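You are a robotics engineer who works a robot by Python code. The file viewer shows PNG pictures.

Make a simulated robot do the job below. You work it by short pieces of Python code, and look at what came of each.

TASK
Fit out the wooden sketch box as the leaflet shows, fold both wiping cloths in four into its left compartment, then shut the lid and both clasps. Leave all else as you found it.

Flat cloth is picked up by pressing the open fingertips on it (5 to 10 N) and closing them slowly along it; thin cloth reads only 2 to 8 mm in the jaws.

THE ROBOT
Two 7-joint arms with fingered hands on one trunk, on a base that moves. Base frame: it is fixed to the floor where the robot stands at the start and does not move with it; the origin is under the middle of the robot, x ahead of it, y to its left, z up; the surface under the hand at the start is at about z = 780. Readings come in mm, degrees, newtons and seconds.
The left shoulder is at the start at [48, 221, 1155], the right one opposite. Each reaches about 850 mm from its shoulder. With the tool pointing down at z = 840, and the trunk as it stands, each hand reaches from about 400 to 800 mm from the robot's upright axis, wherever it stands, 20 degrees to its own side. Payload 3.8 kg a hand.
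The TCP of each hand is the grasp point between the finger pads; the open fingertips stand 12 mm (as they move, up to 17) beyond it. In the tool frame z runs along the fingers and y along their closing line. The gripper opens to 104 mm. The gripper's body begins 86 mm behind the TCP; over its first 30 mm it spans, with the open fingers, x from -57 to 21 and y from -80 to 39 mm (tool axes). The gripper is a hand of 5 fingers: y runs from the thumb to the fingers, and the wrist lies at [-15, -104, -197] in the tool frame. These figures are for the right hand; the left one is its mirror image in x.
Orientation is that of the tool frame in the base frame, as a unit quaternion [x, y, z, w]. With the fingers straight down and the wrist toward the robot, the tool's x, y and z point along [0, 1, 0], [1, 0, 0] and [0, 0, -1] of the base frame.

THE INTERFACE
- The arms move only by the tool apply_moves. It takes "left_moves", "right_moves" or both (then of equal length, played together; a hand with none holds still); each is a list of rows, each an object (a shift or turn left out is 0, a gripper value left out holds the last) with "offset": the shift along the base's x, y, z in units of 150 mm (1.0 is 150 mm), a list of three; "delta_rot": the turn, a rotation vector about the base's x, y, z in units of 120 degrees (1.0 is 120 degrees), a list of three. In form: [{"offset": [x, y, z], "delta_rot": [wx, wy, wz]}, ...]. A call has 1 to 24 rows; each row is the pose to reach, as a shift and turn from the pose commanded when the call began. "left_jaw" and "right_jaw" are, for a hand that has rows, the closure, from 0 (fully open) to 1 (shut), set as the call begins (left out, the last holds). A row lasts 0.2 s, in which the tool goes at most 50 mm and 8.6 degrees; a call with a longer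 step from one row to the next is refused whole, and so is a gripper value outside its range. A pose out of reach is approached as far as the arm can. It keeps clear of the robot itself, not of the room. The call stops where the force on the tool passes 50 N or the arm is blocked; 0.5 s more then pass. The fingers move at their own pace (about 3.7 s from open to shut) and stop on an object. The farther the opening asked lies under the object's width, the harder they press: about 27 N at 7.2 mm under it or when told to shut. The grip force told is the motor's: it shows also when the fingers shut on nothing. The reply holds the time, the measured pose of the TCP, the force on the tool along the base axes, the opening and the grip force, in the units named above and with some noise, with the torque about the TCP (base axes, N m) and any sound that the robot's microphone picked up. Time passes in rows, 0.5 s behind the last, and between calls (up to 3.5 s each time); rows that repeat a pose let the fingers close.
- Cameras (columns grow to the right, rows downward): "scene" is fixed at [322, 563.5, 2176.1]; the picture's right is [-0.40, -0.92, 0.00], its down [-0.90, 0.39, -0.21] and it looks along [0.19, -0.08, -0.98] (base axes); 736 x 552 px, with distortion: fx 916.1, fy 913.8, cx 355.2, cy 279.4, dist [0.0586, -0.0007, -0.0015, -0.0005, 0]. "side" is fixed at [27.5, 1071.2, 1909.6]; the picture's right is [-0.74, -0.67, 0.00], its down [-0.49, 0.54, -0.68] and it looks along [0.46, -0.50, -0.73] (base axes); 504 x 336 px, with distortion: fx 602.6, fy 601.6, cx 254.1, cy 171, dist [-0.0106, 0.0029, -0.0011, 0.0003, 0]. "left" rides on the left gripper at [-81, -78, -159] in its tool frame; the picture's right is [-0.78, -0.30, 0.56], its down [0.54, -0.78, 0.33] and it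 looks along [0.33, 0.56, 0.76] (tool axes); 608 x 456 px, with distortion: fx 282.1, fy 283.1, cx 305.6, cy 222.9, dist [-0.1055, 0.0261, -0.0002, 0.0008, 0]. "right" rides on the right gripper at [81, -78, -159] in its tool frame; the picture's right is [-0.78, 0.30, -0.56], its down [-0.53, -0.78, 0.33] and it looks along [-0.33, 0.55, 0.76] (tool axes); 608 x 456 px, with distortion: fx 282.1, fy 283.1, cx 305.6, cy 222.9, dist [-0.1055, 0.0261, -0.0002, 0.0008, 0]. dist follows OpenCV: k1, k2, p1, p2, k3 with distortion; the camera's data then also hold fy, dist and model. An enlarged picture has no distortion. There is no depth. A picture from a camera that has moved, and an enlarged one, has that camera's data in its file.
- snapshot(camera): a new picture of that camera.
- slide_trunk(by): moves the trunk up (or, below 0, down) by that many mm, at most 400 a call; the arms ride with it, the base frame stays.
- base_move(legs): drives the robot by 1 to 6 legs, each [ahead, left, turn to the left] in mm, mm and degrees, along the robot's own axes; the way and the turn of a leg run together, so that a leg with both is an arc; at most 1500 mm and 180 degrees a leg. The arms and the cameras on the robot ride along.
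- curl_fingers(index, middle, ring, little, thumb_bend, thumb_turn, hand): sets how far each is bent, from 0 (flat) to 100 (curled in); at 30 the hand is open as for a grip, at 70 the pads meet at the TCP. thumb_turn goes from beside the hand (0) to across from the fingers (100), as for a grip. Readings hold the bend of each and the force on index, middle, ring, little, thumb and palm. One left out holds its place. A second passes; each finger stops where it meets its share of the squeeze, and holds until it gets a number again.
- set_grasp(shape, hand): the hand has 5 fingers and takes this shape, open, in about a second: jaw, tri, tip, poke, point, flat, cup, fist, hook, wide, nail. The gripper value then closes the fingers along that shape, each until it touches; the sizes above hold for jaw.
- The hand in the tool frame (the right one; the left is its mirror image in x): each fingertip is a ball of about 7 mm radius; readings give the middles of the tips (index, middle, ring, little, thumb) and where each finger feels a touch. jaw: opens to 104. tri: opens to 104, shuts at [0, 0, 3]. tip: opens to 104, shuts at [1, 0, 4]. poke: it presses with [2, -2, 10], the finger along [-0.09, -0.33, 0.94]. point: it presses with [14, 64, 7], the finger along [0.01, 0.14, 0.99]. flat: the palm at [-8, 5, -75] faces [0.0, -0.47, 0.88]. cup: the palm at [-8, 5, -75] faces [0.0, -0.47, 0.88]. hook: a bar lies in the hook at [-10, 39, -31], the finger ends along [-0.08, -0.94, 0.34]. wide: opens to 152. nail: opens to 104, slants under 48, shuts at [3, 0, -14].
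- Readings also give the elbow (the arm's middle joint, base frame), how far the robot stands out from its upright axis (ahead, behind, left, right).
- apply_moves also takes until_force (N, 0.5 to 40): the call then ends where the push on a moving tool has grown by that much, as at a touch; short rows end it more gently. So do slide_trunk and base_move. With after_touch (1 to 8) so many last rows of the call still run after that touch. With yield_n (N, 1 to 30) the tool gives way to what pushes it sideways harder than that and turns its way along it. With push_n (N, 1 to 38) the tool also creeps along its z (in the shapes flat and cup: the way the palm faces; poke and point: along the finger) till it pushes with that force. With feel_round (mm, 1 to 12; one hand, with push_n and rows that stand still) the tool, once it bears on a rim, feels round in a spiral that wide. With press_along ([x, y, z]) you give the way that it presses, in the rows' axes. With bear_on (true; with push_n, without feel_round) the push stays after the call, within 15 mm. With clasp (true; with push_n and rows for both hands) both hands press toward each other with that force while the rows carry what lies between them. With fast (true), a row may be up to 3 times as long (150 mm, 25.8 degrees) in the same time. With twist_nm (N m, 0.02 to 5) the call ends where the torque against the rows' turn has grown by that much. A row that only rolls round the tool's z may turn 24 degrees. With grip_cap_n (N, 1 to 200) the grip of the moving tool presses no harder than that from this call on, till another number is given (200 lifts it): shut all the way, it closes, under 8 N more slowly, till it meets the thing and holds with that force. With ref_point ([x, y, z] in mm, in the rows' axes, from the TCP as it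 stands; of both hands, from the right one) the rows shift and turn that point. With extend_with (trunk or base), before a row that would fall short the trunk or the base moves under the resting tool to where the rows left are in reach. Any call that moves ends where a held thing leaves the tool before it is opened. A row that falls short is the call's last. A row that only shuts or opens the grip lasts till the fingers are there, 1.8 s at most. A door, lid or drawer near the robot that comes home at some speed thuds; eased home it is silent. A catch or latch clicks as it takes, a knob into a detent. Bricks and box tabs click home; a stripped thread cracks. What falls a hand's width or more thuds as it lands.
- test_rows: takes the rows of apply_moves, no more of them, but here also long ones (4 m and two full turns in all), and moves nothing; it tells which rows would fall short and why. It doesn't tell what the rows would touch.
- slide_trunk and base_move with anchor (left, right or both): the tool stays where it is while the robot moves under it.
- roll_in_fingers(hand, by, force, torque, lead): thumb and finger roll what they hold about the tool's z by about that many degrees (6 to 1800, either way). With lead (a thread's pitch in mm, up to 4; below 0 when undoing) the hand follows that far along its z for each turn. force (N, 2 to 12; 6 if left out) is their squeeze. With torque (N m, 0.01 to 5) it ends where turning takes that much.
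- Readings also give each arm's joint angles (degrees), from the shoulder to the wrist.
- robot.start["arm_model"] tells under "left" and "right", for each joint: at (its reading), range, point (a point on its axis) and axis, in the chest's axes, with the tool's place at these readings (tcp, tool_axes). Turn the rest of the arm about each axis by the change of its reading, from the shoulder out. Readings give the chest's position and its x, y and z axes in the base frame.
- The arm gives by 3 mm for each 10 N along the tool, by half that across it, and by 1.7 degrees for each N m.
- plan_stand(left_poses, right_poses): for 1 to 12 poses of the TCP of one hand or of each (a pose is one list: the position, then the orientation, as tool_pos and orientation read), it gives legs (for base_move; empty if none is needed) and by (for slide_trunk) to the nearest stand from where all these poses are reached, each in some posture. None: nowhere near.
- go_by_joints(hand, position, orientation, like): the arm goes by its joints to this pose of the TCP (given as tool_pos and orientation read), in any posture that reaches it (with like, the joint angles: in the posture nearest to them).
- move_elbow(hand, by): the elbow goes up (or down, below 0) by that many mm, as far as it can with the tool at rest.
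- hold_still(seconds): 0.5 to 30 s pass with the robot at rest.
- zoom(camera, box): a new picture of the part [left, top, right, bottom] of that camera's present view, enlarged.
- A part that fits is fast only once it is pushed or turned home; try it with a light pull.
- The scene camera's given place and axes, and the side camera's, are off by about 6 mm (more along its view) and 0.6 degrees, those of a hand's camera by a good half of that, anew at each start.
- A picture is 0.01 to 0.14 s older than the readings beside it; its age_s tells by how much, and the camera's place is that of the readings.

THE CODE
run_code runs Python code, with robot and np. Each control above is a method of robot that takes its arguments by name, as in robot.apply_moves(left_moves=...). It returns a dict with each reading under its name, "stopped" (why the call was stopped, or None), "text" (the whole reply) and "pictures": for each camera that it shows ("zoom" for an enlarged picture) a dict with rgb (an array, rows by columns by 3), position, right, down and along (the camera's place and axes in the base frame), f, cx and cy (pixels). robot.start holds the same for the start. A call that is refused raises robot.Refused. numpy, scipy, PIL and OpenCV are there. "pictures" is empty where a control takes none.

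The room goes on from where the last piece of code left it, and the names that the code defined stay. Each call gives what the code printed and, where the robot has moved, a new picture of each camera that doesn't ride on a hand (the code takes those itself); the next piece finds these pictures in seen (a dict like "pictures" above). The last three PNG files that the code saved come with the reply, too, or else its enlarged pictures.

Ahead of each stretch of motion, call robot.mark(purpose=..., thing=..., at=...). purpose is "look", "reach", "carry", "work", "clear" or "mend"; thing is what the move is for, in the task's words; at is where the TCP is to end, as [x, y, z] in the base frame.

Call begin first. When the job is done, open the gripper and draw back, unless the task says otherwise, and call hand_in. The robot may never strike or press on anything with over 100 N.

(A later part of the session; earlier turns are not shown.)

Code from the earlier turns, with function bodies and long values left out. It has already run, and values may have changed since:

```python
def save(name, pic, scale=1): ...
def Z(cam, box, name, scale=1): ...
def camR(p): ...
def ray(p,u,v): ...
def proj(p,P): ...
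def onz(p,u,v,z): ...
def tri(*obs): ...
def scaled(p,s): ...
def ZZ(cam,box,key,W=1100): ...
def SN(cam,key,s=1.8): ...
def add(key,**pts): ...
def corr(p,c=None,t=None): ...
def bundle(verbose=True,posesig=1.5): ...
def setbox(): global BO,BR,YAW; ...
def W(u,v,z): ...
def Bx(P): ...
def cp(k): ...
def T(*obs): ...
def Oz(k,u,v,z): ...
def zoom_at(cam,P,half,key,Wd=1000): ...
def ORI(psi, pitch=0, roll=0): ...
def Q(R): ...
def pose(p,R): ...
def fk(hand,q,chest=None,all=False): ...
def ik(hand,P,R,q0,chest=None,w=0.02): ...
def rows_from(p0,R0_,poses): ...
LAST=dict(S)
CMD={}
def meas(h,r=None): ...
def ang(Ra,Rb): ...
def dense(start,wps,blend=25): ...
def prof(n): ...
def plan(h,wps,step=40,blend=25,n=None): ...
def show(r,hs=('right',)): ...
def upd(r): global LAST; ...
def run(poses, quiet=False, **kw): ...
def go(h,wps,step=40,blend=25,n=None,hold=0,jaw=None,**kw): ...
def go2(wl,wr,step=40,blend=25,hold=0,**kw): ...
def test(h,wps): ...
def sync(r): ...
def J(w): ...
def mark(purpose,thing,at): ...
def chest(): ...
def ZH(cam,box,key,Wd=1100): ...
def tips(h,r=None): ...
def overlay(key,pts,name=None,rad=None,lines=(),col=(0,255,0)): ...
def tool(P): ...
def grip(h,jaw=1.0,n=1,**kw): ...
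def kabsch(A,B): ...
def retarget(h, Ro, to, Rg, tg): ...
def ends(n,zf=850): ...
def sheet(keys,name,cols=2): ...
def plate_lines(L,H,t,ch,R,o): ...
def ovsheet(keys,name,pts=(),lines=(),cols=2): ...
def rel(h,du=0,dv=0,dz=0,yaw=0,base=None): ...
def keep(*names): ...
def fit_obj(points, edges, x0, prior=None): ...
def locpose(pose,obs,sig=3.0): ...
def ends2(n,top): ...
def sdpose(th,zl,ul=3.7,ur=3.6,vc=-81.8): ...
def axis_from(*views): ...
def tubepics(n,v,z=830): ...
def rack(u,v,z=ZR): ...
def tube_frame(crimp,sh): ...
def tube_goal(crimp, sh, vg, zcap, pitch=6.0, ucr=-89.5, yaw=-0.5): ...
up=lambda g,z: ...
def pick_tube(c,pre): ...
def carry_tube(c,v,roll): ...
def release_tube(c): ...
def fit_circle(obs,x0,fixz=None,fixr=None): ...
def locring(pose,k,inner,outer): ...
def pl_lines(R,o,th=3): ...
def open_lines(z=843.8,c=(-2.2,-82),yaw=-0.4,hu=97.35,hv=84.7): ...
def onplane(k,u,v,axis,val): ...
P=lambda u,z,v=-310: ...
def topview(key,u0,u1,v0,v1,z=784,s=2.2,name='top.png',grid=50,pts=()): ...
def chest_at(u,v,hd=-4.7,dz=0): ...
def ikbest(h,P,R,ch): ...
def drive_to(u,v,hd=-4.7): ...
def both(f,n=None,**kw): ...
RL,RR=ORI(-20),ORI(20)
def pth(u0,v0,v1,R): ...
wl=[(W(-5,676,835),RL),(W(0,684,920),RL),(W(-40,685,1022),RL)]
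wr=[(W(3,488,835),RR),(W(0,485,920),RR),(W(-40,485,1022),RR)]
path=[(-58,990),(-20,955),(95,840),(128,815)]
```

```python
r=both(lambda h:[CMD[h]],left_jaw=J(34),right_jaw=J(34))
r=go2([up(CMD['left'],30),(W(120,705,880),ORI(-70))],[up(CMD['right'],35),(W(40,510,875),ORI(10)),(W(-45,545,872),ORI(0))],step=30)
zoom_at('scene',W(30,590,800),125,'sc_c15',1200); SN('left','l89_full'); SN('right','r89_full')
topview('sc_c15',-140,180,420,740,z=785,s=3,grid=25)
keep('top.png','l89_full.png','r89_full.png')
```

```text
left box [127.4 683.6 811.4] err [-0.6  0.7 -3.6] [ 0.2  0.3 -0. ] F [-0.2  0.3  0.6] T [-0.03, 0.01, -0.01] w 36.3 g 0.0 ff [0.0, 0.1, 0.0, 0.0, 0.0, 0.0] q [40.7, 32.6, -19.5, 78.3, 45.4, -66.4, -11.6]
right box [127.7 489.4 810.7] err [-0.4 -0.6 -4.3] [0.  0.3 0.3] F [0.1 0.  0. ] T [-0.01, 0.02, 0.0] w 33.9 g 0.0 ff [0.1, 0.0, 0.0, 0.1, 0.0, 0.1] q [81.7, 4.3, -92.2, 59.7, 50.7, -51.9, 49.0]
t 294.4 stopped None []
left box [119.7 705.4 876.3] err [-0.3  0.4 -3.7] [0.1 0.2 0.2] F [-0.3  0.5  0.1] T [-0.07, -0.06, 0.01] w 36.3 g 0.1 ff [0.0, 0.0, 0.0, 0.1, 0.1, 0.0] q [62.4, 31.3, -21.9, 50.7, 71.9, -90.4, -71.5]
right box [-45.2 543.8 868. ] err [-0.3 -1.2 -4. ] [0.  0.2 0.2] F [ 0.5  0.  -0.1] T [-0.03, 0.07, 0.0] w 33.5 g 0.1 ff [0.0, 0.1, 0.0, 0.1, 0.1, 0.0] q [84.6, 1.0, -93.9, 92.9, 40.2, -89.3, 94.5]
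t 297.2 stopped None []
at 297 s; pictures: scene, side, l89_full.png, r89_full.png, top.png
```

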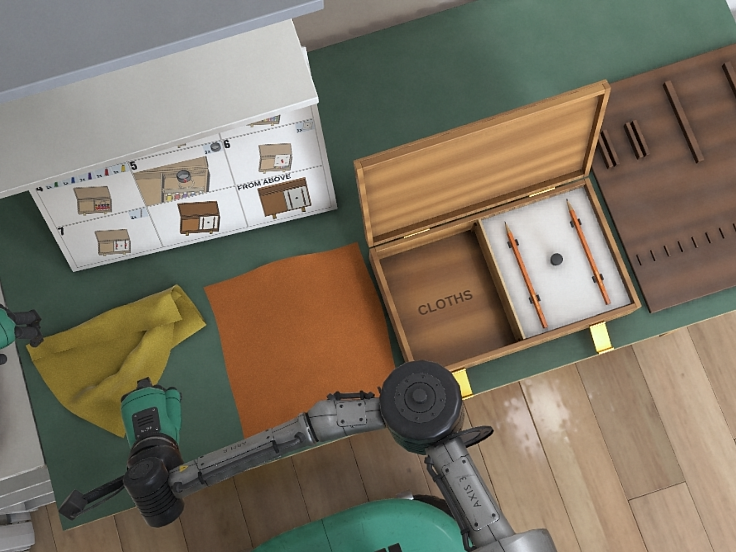

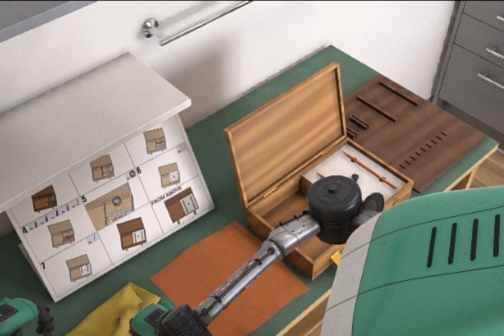

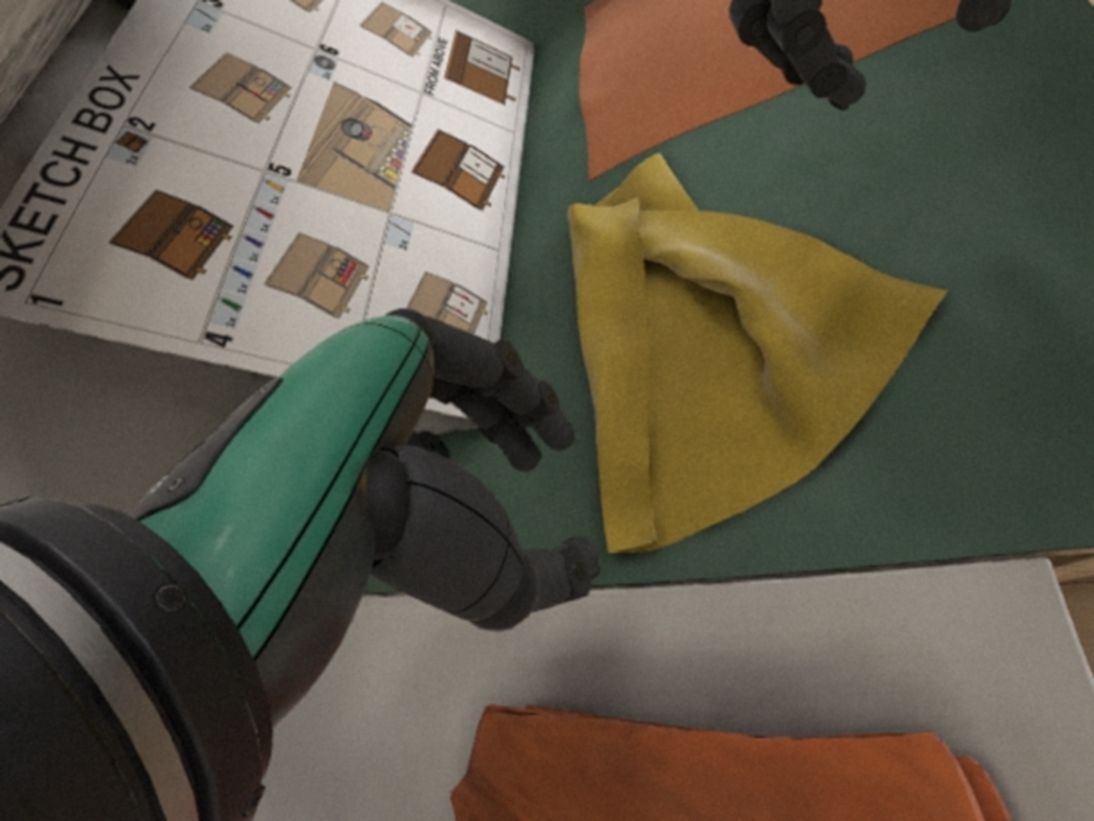

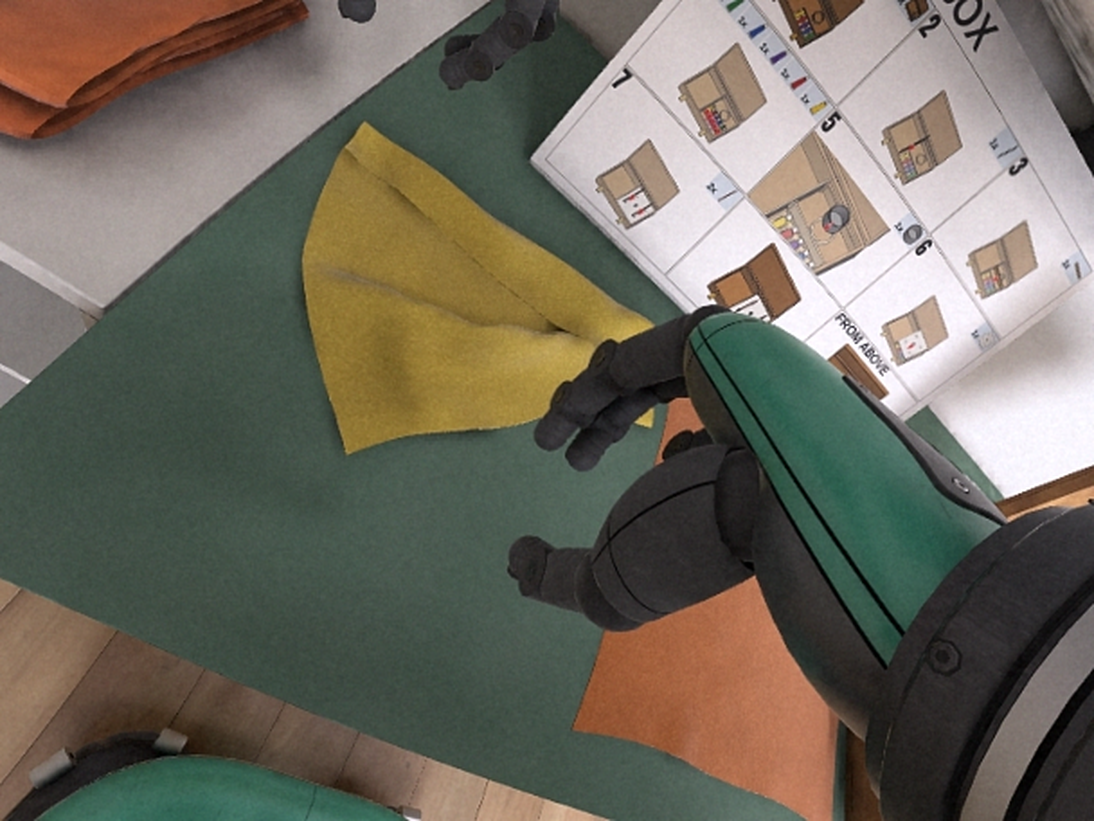

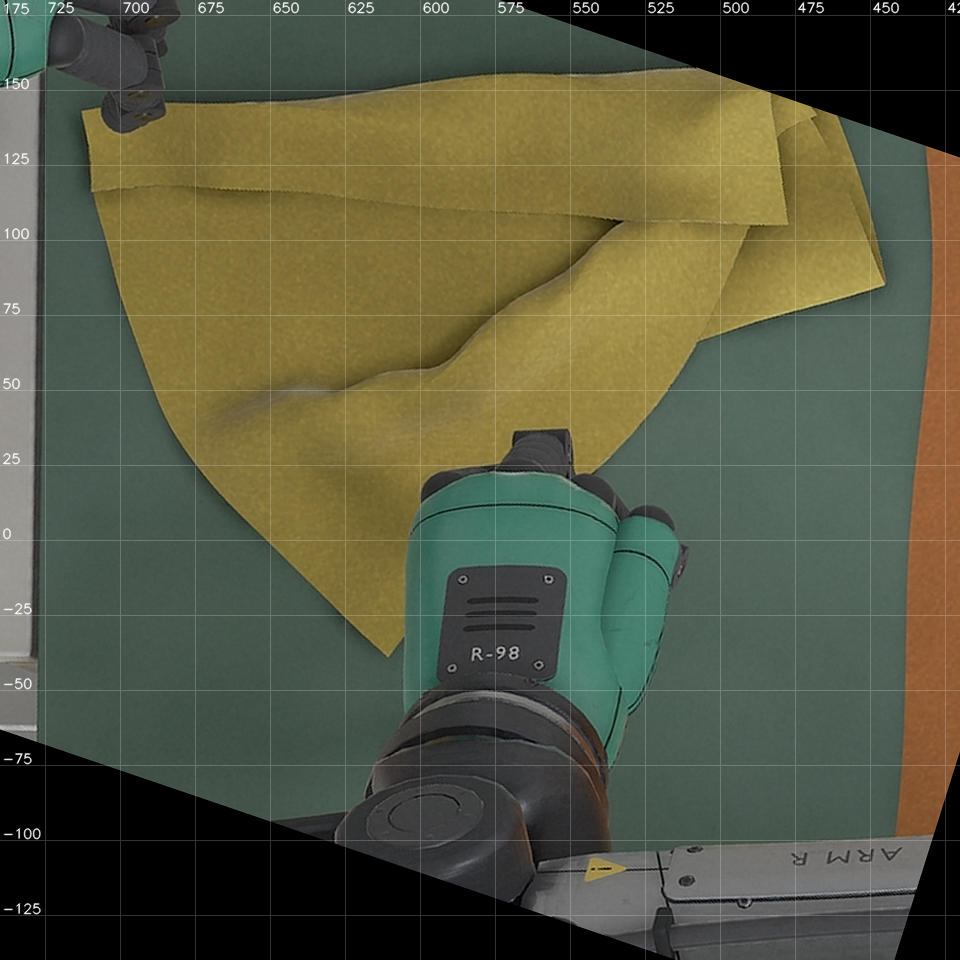

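```python
print('A',T(('l89_full',656,543),('r89_full',345,150)),Oz('l89_full',656,543,785),'B',Oz('l89_full',638,198,790),Oz('l89_full',638,198,797))
for h in('right','left'):
    r=robot.set_grasp(shape='tip',hand=h); upd(r)
RL9,RR9=ORI(-90),ORI(90)
GL=(W(122.5,678,808),RL9); GR=(W(111,506,815),RR9); G={'left':GL,'right':GR}
mark('mend','wiping cloth',W(111,506,794))
r=go2([up(GL,45),GL],[(W(30,505,875),ORI(50)),up(GR,40),GR],left_jaw=J(35),right_jaw=J(35),step=36)
for h in('left','right'): print(h,[Bx(p) for p in tips(h)[[0,4]]])
ZH('left',[230,150,420,360],'l90_z',900); ZH('right',[190,150,380,360],'r90_z',900); zoom_at('scene',W(100,590,800),110,'sc_c16',1100)
keep('l90_z.png','r90_z.png','sc_c16.png')
```

```text
A (array([120.1, 708.7, 778.4]), [3.4, 3.4]) [115.  712.4 785. ] B [104.1 486.8 790. ] [101.6 494.2 797. ]
left box [121.1 677.9 820.3] err [-1.4  0.  12.3] [ 0.7 -0.1  0.1] F [-0.1  0.   0.3] T [0.0, -0.02, 0.0] w 33.9 g 0.0 ff [0.0, 0.1, 0.1, 0.0, 0.0, 0.0] q [78.5, 18.4, -33.2, 12.2, 73.0, -90.3, -104.8]
right box [108.8 504.9 841.6] err [-2.3 -0.9 26.6] [-0.1  0.3 -0.7] F [ 0.1 -0.1  0.1] T [-0.01, 0.03, -0.01] w 34.7 g 0.1 ff [0.0, 0.0, 0.2, 0.0, 0.0, 0.0] q [83.5, -12.3, -76.9, 16.6, 105.6, -65.6, -70.0]
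t 302.8 stopped None []
left [array([121.4, 653.7, 816.1]), array([121.4, 702.9, 818. ])]
right [array([108.7, 528.3, 837.7]), array([109.3, 479.2, 838.3])]
at 303 s; pictures: scene, side, l90_z.png, r90_z.png, sc_c16.png
```

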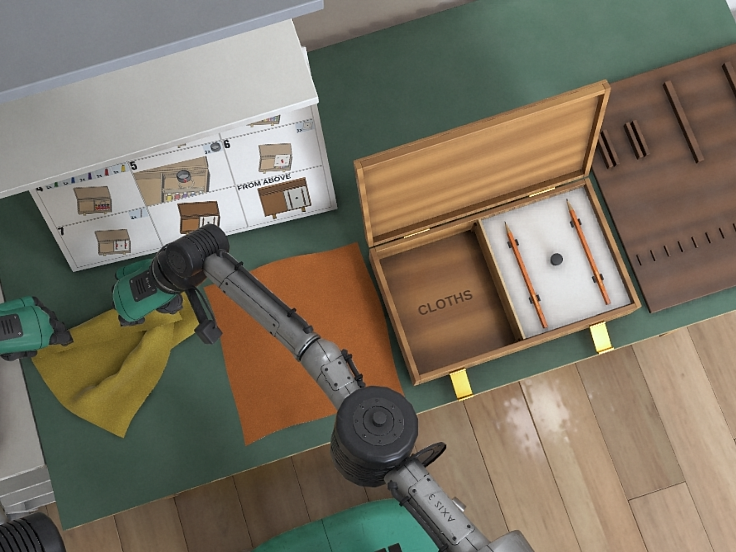

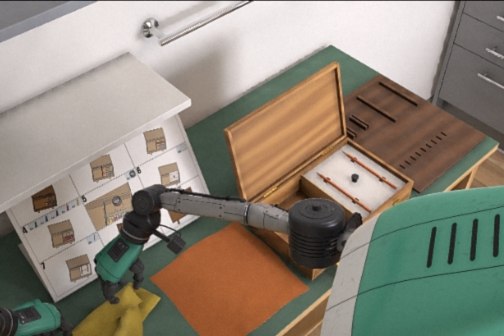

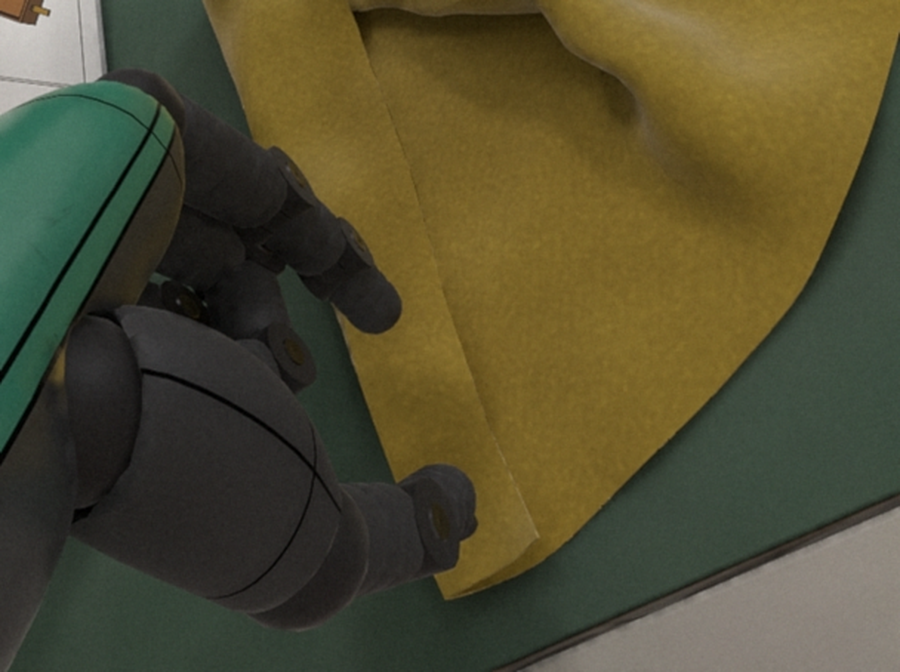

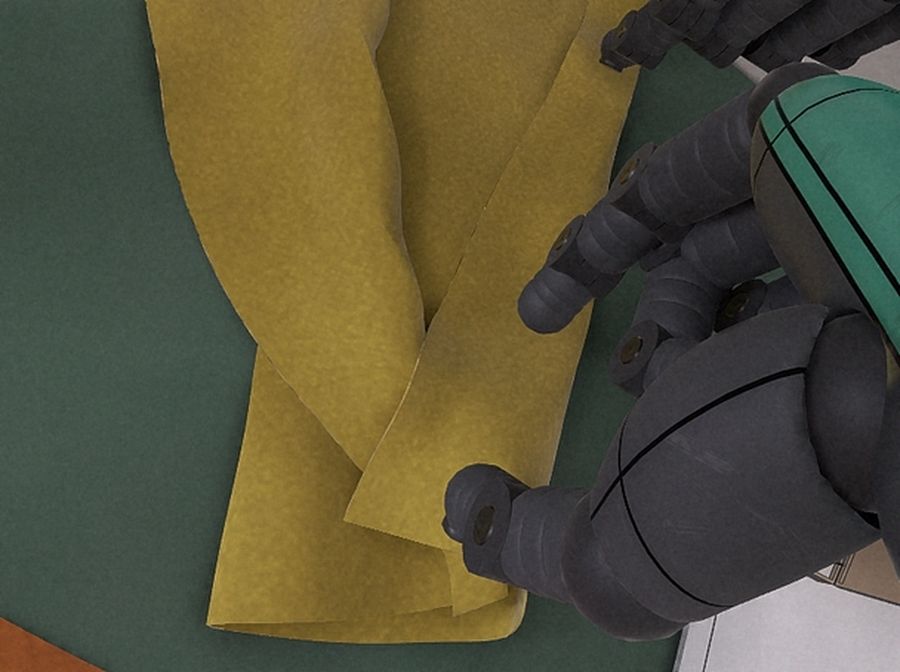

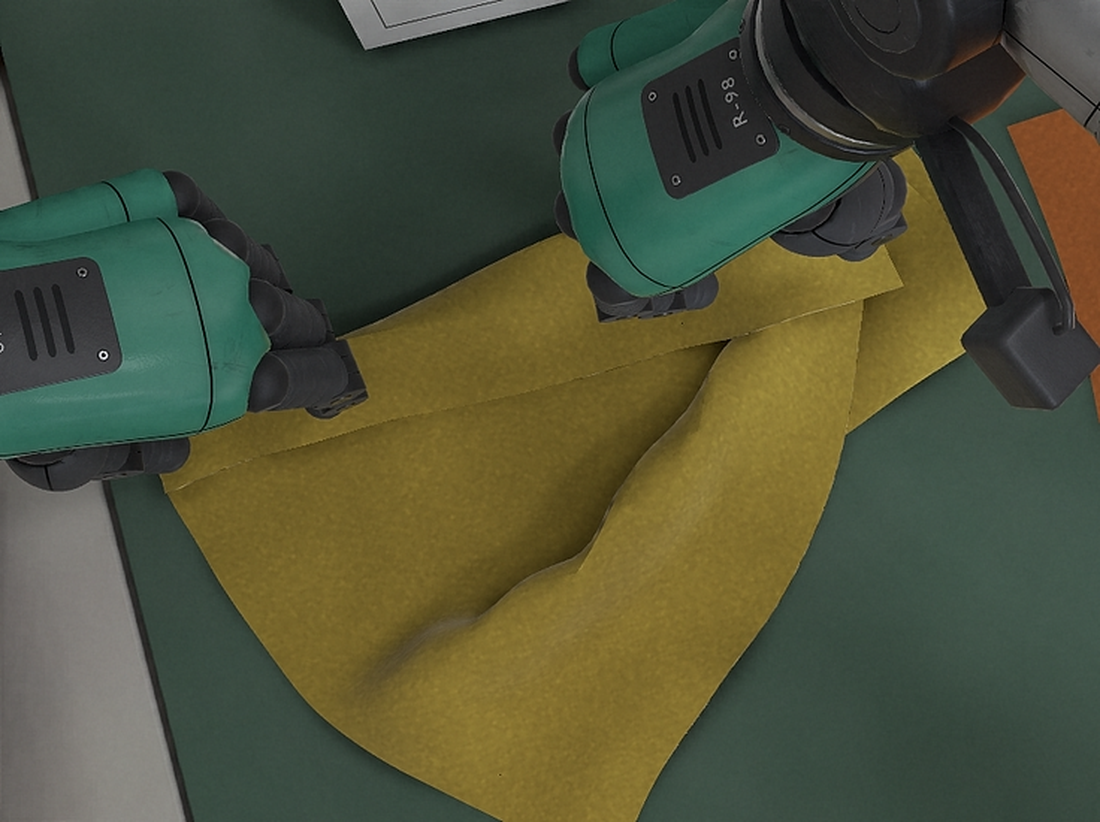

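```python
q=SN('scene','sc',1.6); 
q=SN('left','lf',1.6); q=SN('right','rt',1.6)
print(CMD)
```

```text
{'left': (array([687.3, 925.6, 808. ]), array([[ 1. , -0.1,  0. ],
       [-0.1, -1. ,  0. ],
       [-0. ,  0. , -1. ]])), 'right': (array([661.7, 755.1, 815. ]), array([[-1. ,  0.1,  0. ],
       [ 0.1,  1. ,  0. ],
       [ 0. ,  0. , -1. ]]))}
at 303 s; pictures: sc.png, lf.png, rt.png
```

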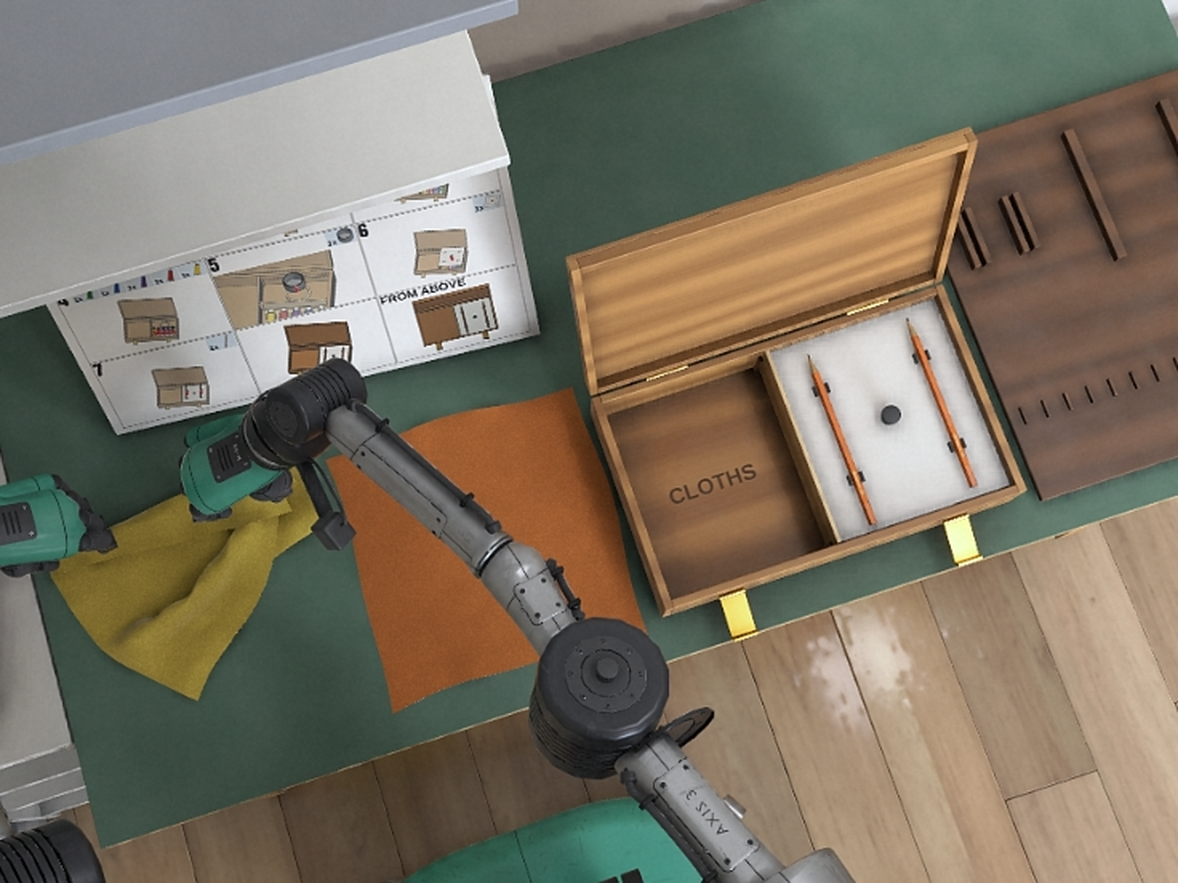

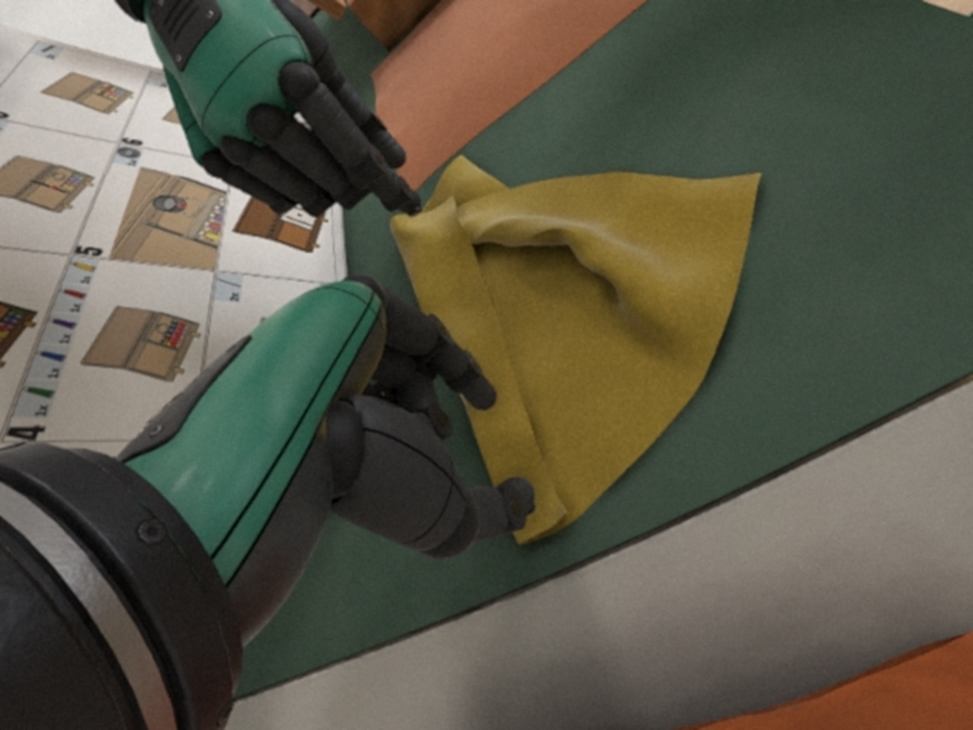

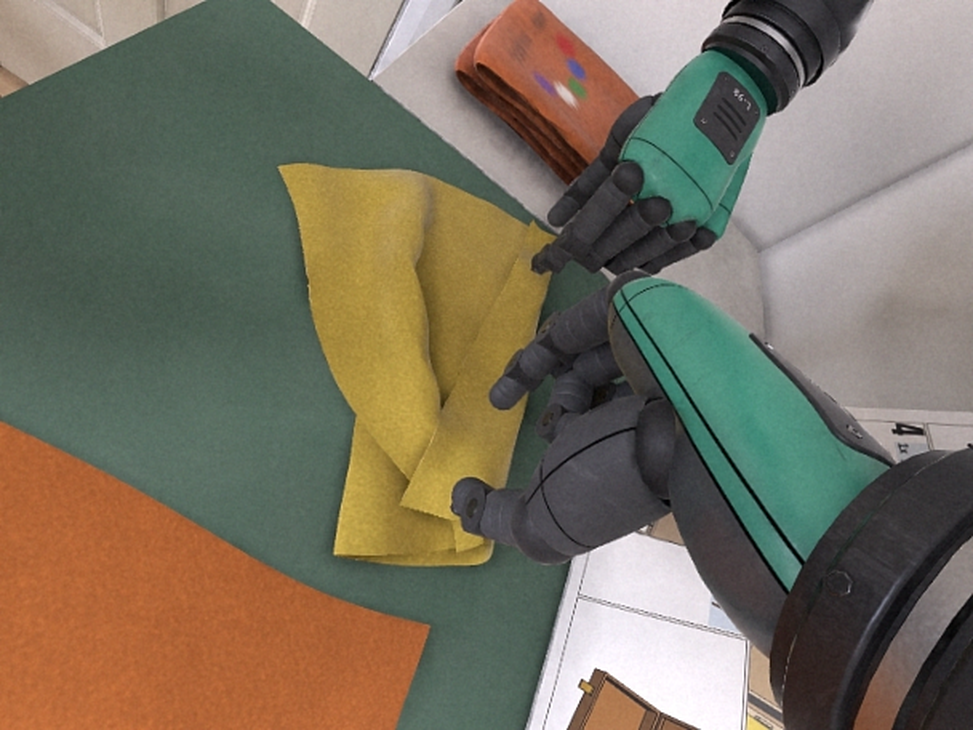

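```python
for j in robot.start['arm_model']['right']['joints'] if 'joints' in robot.start['arm_model']['right'] else []:
    print(j['range'])
b=np.array(LAST['robot x, y, heading']); print(Bx([b[0],b[1],0]))
for dz in(-50,-80,-110):
    ch=chest_at(-488.6,395,-4.3,dz)
    for h,P,R in[('left',W(122,678,792),RL9),('right',W(110,505,792),RR9),('left',W(60,690,1040),RL9),('right',W(60,495,1040),RR9),('left',W(-60,690,900),RL9),('right',W(-60,495,900),RR9),('left',W(-100,690,820),RL9),('right',W(-100,495,820),RR9)]:
        q,e=ikbest(h,P,R,ch); print(dz,h,np.round(Bx(P)),np.round(q),round(e,1))
```

```text
[-488.7  395.3    0. ]
-50 left [122. 678. 792.] [  76.   21.  -32.   21.   74.  -93. -100.] 0.0
-50 right [110. 505. 792.] [ 84. -15. -76.  11. 106. -66. -74.] 0.5
-50 left [  60.  690. 1040.] [  83.   37.  -31.   59.   90. -115.  -67.] 0.0
-50 right [  60.  495. 1040.] [102.   6. -73.  55. 107. -79. -39.] 0.0
-50 left [-60. 690. 900.] [  34.   48.   -4.  101.   91. -108.  -62.] 0.0
-50 right [-60. 495. 900.] [ 86.  23. -79.  97.  91. -63. -19.] 0.0
-50 left [-100.  690.  820.] [ 44.  80. -47. 107. 115. -70. -75.] 0.0
-50 right [-100.  495.  820.] [ 75.  25. -81. 104.  79. -58. -15.] 0.0
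-80 left [122. 678. 792.] [ 75.  24. -32.  29.  75. -96. -95.] 0.0
-80 right [110. 505. 792.] [ 86.  -9. -77.  24. 105. -67. -66.] 0.0
-80 left [  60.  690. 1040.] [  90.   38.  -37.   56.   94. -115.  -66.] 0.0
-80 right [  60.  495. 1040.] [106.   5. -72.  52. 109. -81. -40.] 0.0
-80 left [-60. 690. 900.] [  39.   50.   -6.  101.   95. -108.  -59.] 0.0
-80 right [-60. 495. 900.] [ 89.  23. -77.  97.  94. -65. -18.] 0.0
-80 left [-100.  690.  820.] [ 48.  82. -47. 109. 117. -73. -73.] 0.0
-80 right [-100.  495.  820.] [ 78.  25. -80. 105.  82. -60. -14.] 0.0
-110 left [122. 678. 792.] [ 76.  25. -31.  33.  75. -99. -91.] 0.0
-110 right [110. 505. 792.] [ 88.  -6. -77.  29. 105. -68. -62.] 0.0
-110 left [  60.  690. 1040.] [  97.   38.  -44.   51.   99. -115.  -67.] 0.0
-110 right [  60.  495. 1040.] [109.   2. -71.  46. 110. -84. -40.] 0.0
-110 left [-60. 690. 900.] [  44.   53.   -9.  100.  100. -108.  -57.] 0.0
-110 right [-60. 495. 900.] [ 92.  22. -76.  97.  97. -67. -17.] 0.0
-110 left [-100.  690.  820.] [ 51.  83. -45. 110. 119. -76. -70.] 0.0
-110 right [-100.  495.  820.] [ 81.  25. -78. 106.  84. -62. -12.] 0.0
at 303 s; pictures: none, as the robot has not moved
```

```python
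mark('mend','yellow cloth',W(122,678,800))
r=robot.slide_trunk(by=-95,anchor='both'); sync(r); show(r,('left','right')); print(r['chest position'])
r=go2([(W(122,678,806),RL9)],[(W(111,505,812),RR9)],step=20)
q=SN('left','lf',1.6); q=SN('right','rt',1.6)
print(tips('left'),tips('right'))
```

```text
left box [120.6 678.5 821.3] err [0. 0. 0.] [0. 0. 0.] F [-0.2  0.2  0.1] T [-0.03, -0.03, 0.01] w 33.9 g 0.1 ff [0.0, 0.0, 0.0, 0.1, 0.0, 0.1] q [72.6, 30.9, -22.4, 57.1, 75.6, -105.4, -79.3]
right box [109.3 505.2 843.2] err [0. 0. 0.] [0. 0. 0.] F [0.2 0.1 0. ] T [-0.01, 0.04, 0.02] w 34.7 g 0.0 ff [0.0, 0.0, 0.0, 0.0, 0.1, 0.0] q [97.4, 5.9, -77.6, 55.2, 102.2, -67.6, -44.5]
t 305.0 stopped None []
[95.4, 689.2, 1060.8]
left box [122.8 678.  805. ] err [ 0.8 -0.  -1. ] [0.5 0.1 0. ] F [-0.1 -0.1  0.3] T [0.02, -0.01, -0.01] w 33.9 g 0.1 ff [0.0, 0.0, 0.1, 0.1, 0.1, 0.1] q [71.9, 30.4, -22.8, 55.7, 75.1, -104.0, -80.9]
right box [111.2 505.  810.8] err [ 0.2 -0.  -1.2] [ 0.3 -0.   0.3] F [ 0.4 -0.1 -0.1] T [0.01, 0.06, 0.02] w 34.7 g 0.0 ff [0.1, 0.1, 0.0, 0.0, 0.0, 0.0] q [94.1, 5.3, -77.5, 53.3, 101.4, -66.0, -48.3]
t 305.8 stopped None []
[[685.8 901.5 800.9]
 [696.8 928.9 851.3]
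 [713.1 929.8 861. ]
 [724.4 929.1 866.9]
 [689.9 950.5 802.6]] [[663.3 777.5 807.1]
 [670.7 748.7 857.8]
 [685.9 745.3 866. ]
 [697.  742.9 872.9]
 [660.7 728.4 807.2]]
at 306 s; pictures: scene, side, lf.png, rt.png
```

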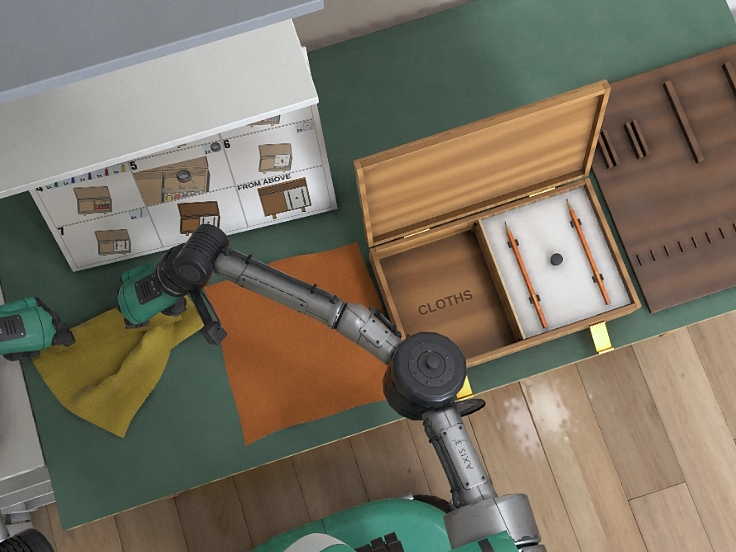

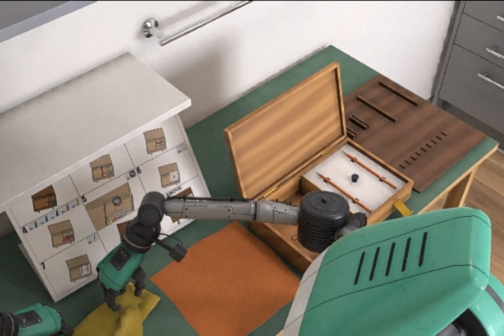

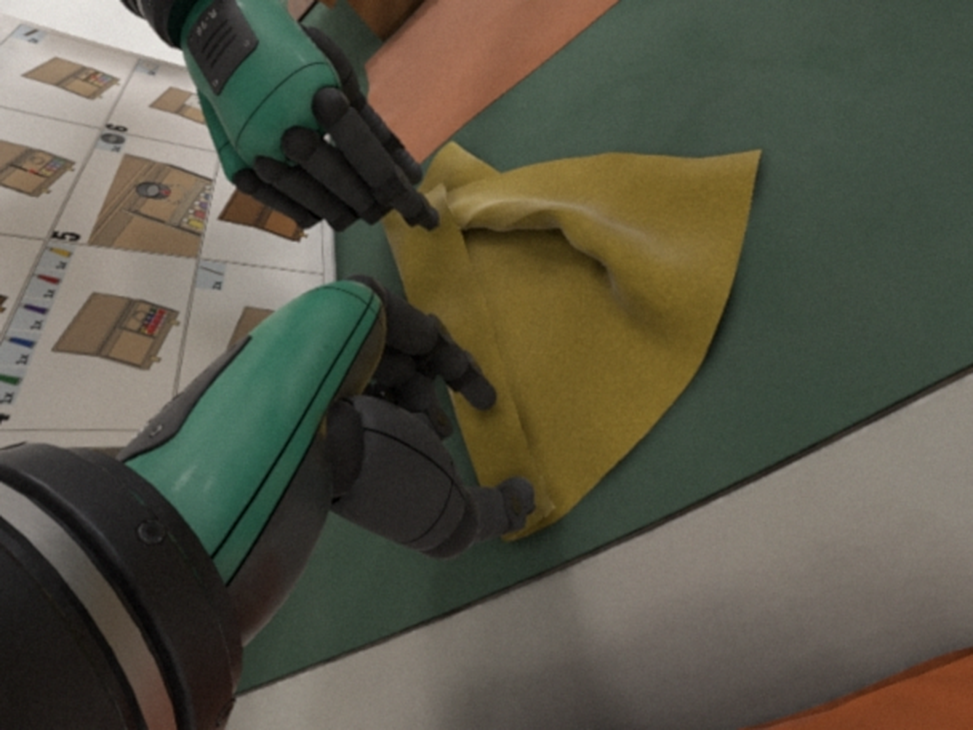

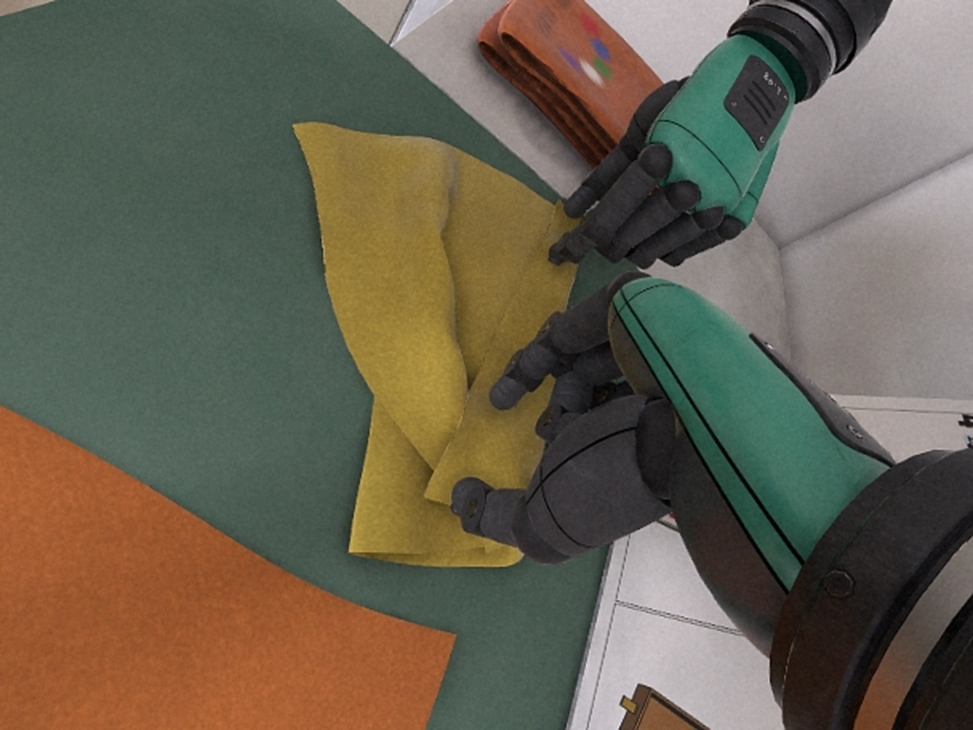

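```python
for h in('left','right'):
    t=tips(h); print(h,Bx(t[0]),Bx(t[4]))
pts=[Bx(tips(h)[i]) for h in('left','right') for i in(0,4)]
a=topview('rt',-60,180,420,740,z=790,s=3.0,name='t1.png',pts=pts,grid=20)
b=topview('lf',-60,180,420,740,z=790,s=3.0,name='t2.png',pts=pts,grid=20)
print(T(('rt',425,497),('lf',441,185)))
```

```text
left [123.  653.9 800.9] [123.1 703.1 802.6]
right [110.7 528.4 807.1] [112.2 479.3 807.2]
(array([106.8, 478.7, 783.3]), [0.6, 0.6])
at 306 s; pictures: t1.png, t2.png
```

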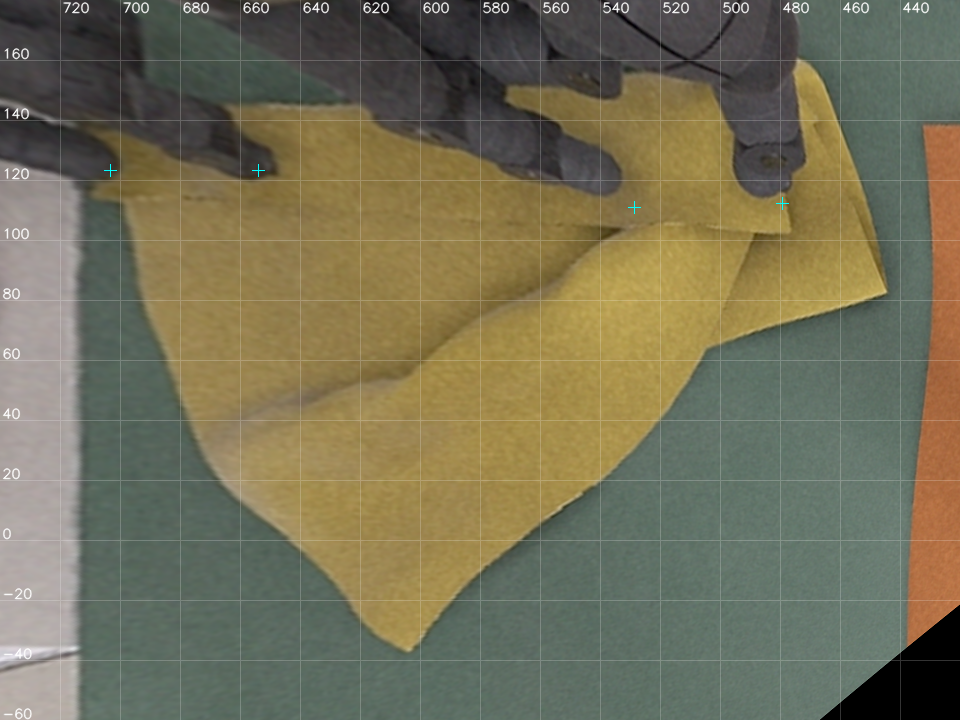

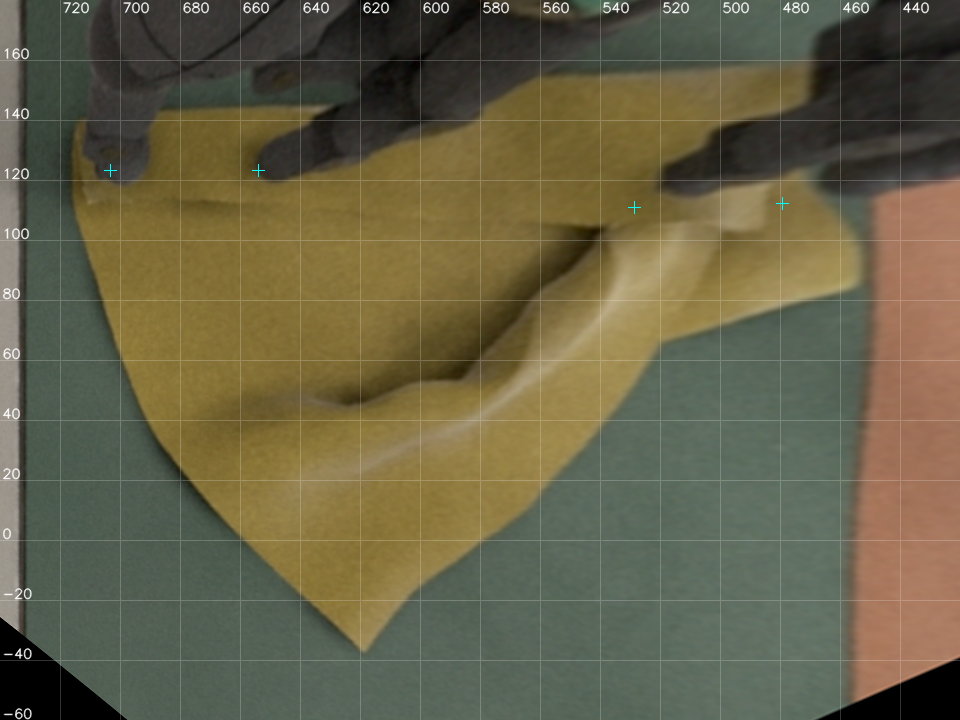

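```python
r=go2([(W(122,678,798),RL9)],[(W(114,510,800),RR9)],step=10)
r=both(lambda h:[CMD[h]]*5,push_n=5)
r=both(lambda h:[CMD[h]]*6,push_n=5,left_jaw=1.0,right_jaw=1.0,grip_cap_n=7.5)
q=SN('left','lf',1.6); q=SN('right','rt',1.6)
```

```text
left box [122.7 677.5 796.8] err [ 0.6 -0.5 -1.2] [0.5 0.1 0. ] F [-0.3  0.1  0.6] T [0.03, -0.06, 0.02] w 33.9 g 0.1 ff [0.1, 0.0, 0.0, 0.0, 0.0, 0.0] q [71.2, 30.3, -22.8, 55.5, 74.9, -103.3, -81.5]
right box [114.  510.3 798.7] err [ 0.1  0.3 -1.3] [0.2 0.1 0.3] F [ 0.   0.2 -0.1] T [-0.02, 0.0, -0.01] w 34.7 g 0.0 ff [0.0, 0.0, 0.0, 0.0, 0.1, 0.0] q [93.1, 3.3, -77.5, 50.1, 101.1, -65.6, -50.1]
t 306.5 stopped None []
left box [122.2 677.7 796.4] err [0. 0. 0.] [0. 0. 0.] F [0.4 0.7 4.1] T [0.09, -0.04, 0.0] w 34.3 g 0.0 ff [0.0, 0.0, 0.0, 0.0, 0.2, 0.1] q [71.0, 30.3, -22.7, 55.2, 75.0, -103.1, -81.8]
right box [112.9 510.1 793.4] err [0. 0. 0.] [0. 0. 0.] F [-0.5 -0.2  6.5] T [-0.21, 0.05, 0.0] w 33.1 g 0.0 ff [0.0, 0.0, 0.0, 0.1, 0.0, 0.0] q [92.5, 3.2, -77.6, 50.0, 100.7, -65.1, -50.3]
t 308.0 stopped None []
left box [122.1 676.2 796.4] err [0. 0. 0.] [0. 0. 0.] F [ 0.4 -1.3  4.8] T [-0.1, 0.0, 0.0] w 0.0 g 7.3 ff [0.0, 0.1, 0.0, 0.0, 0.0, 0.0] q [71.0, 30.2, -22.5, 55.0, 75.1, -103.1, -81.9]
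right box [113.  509.4 792.2] err [0. 0. 0.] [0. 0. 0.] F [-0.5 -0.4  4.8] T [-0.1, 0.04, -0.01] w 3.1 g 7.3 ff [0.0, 0.0, 0.1, 0.0, 0.1, 0.0] q [92.4, 3.3, -77.5, 50.2, 100.4, -65.0, -50.3]
t 311.5 stopped None []
at 312 s; pictures: scene, side, lf.png, rt.png
```

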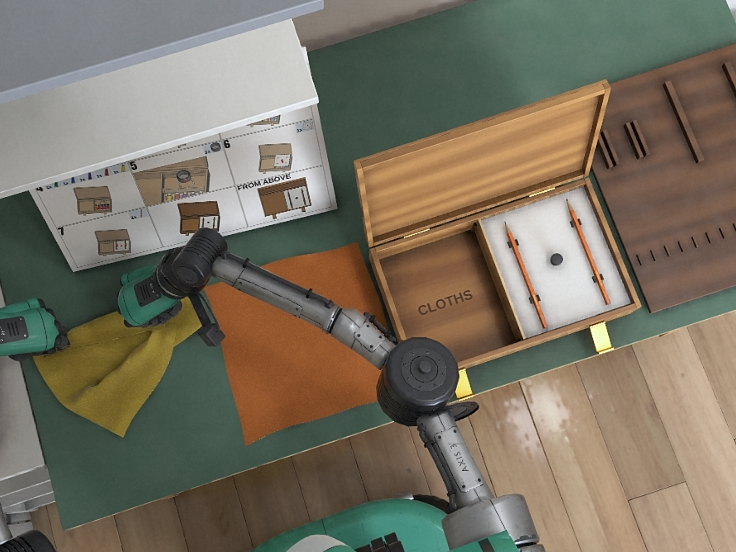

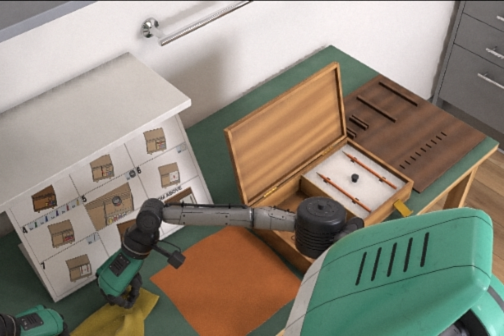

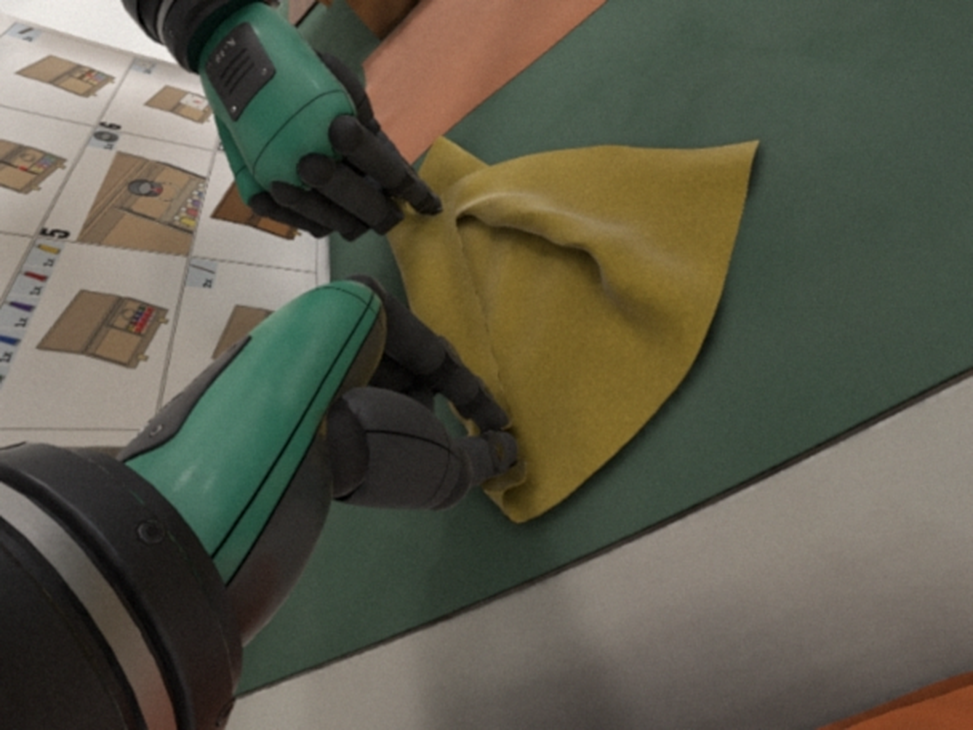

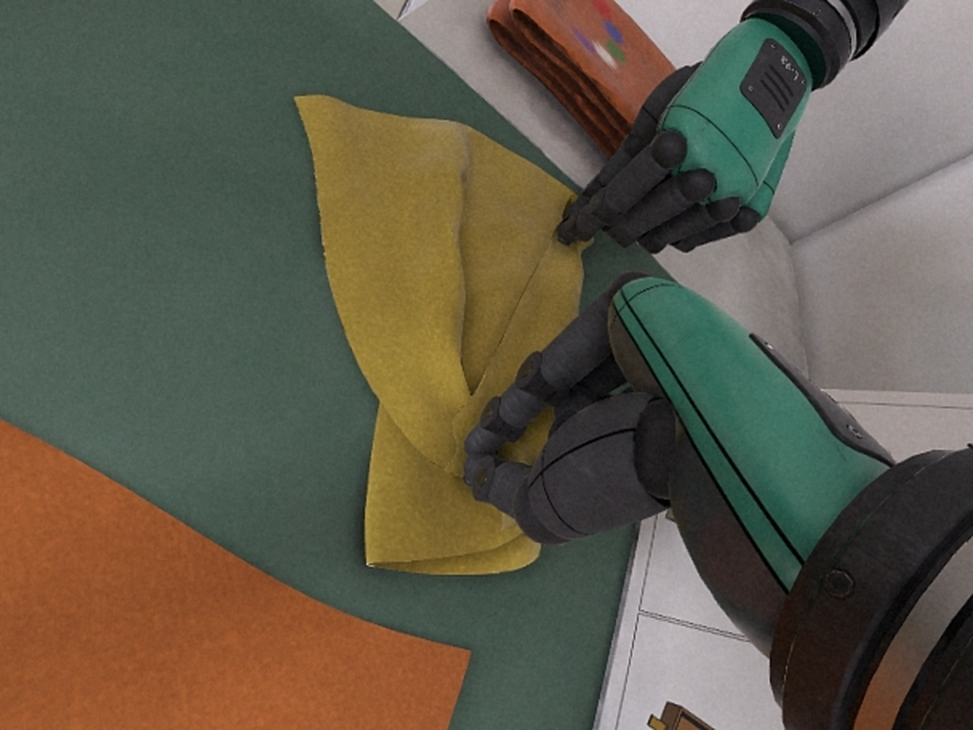

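```python
mark('mend','yellow cloth',W(125,680,850))
r=go2([(W(125,680,850),RL9)],[(W(120,508,850),RR9)],step=15,grip_cap_n=200)
q=SN('left','lf',1.6); q=SN('right','rt',1.6)
```

```text
left box [124.7 681.  831.5] err [0. 0. 0.] [0. 0. 0.] F [-0.2  0.3  0.4] T [-0.02, -0.04, 0.03] w 0.0 g 27.0 ff [0.0, 0.1, 0.0, 0.0, 0.0, 0.0] q [74.6, 30.5, -22.3, 55.3, 75.1, -106.4, -79.6]
right box [119.  508.6 830.5] err [0. 0. 0.] [0. 0. 0.] F [ 0.3  0.1 -0.3] T [0.0, 0.03, 0.0] w 0.8 g 24.5 ff [0.0, 0.1, 0.0, 0.0, 0.0, 0.1] q [95.6, 2.8, -75.3, 49.3, 100.8, -68.7, -49.1]
t 312.6 stopped stopped in row 4 (right hand): the held thing left the tool; the commanded pose is now the measured one []
at 313 s; pictures: scene, side, lf.png, rt.png
```

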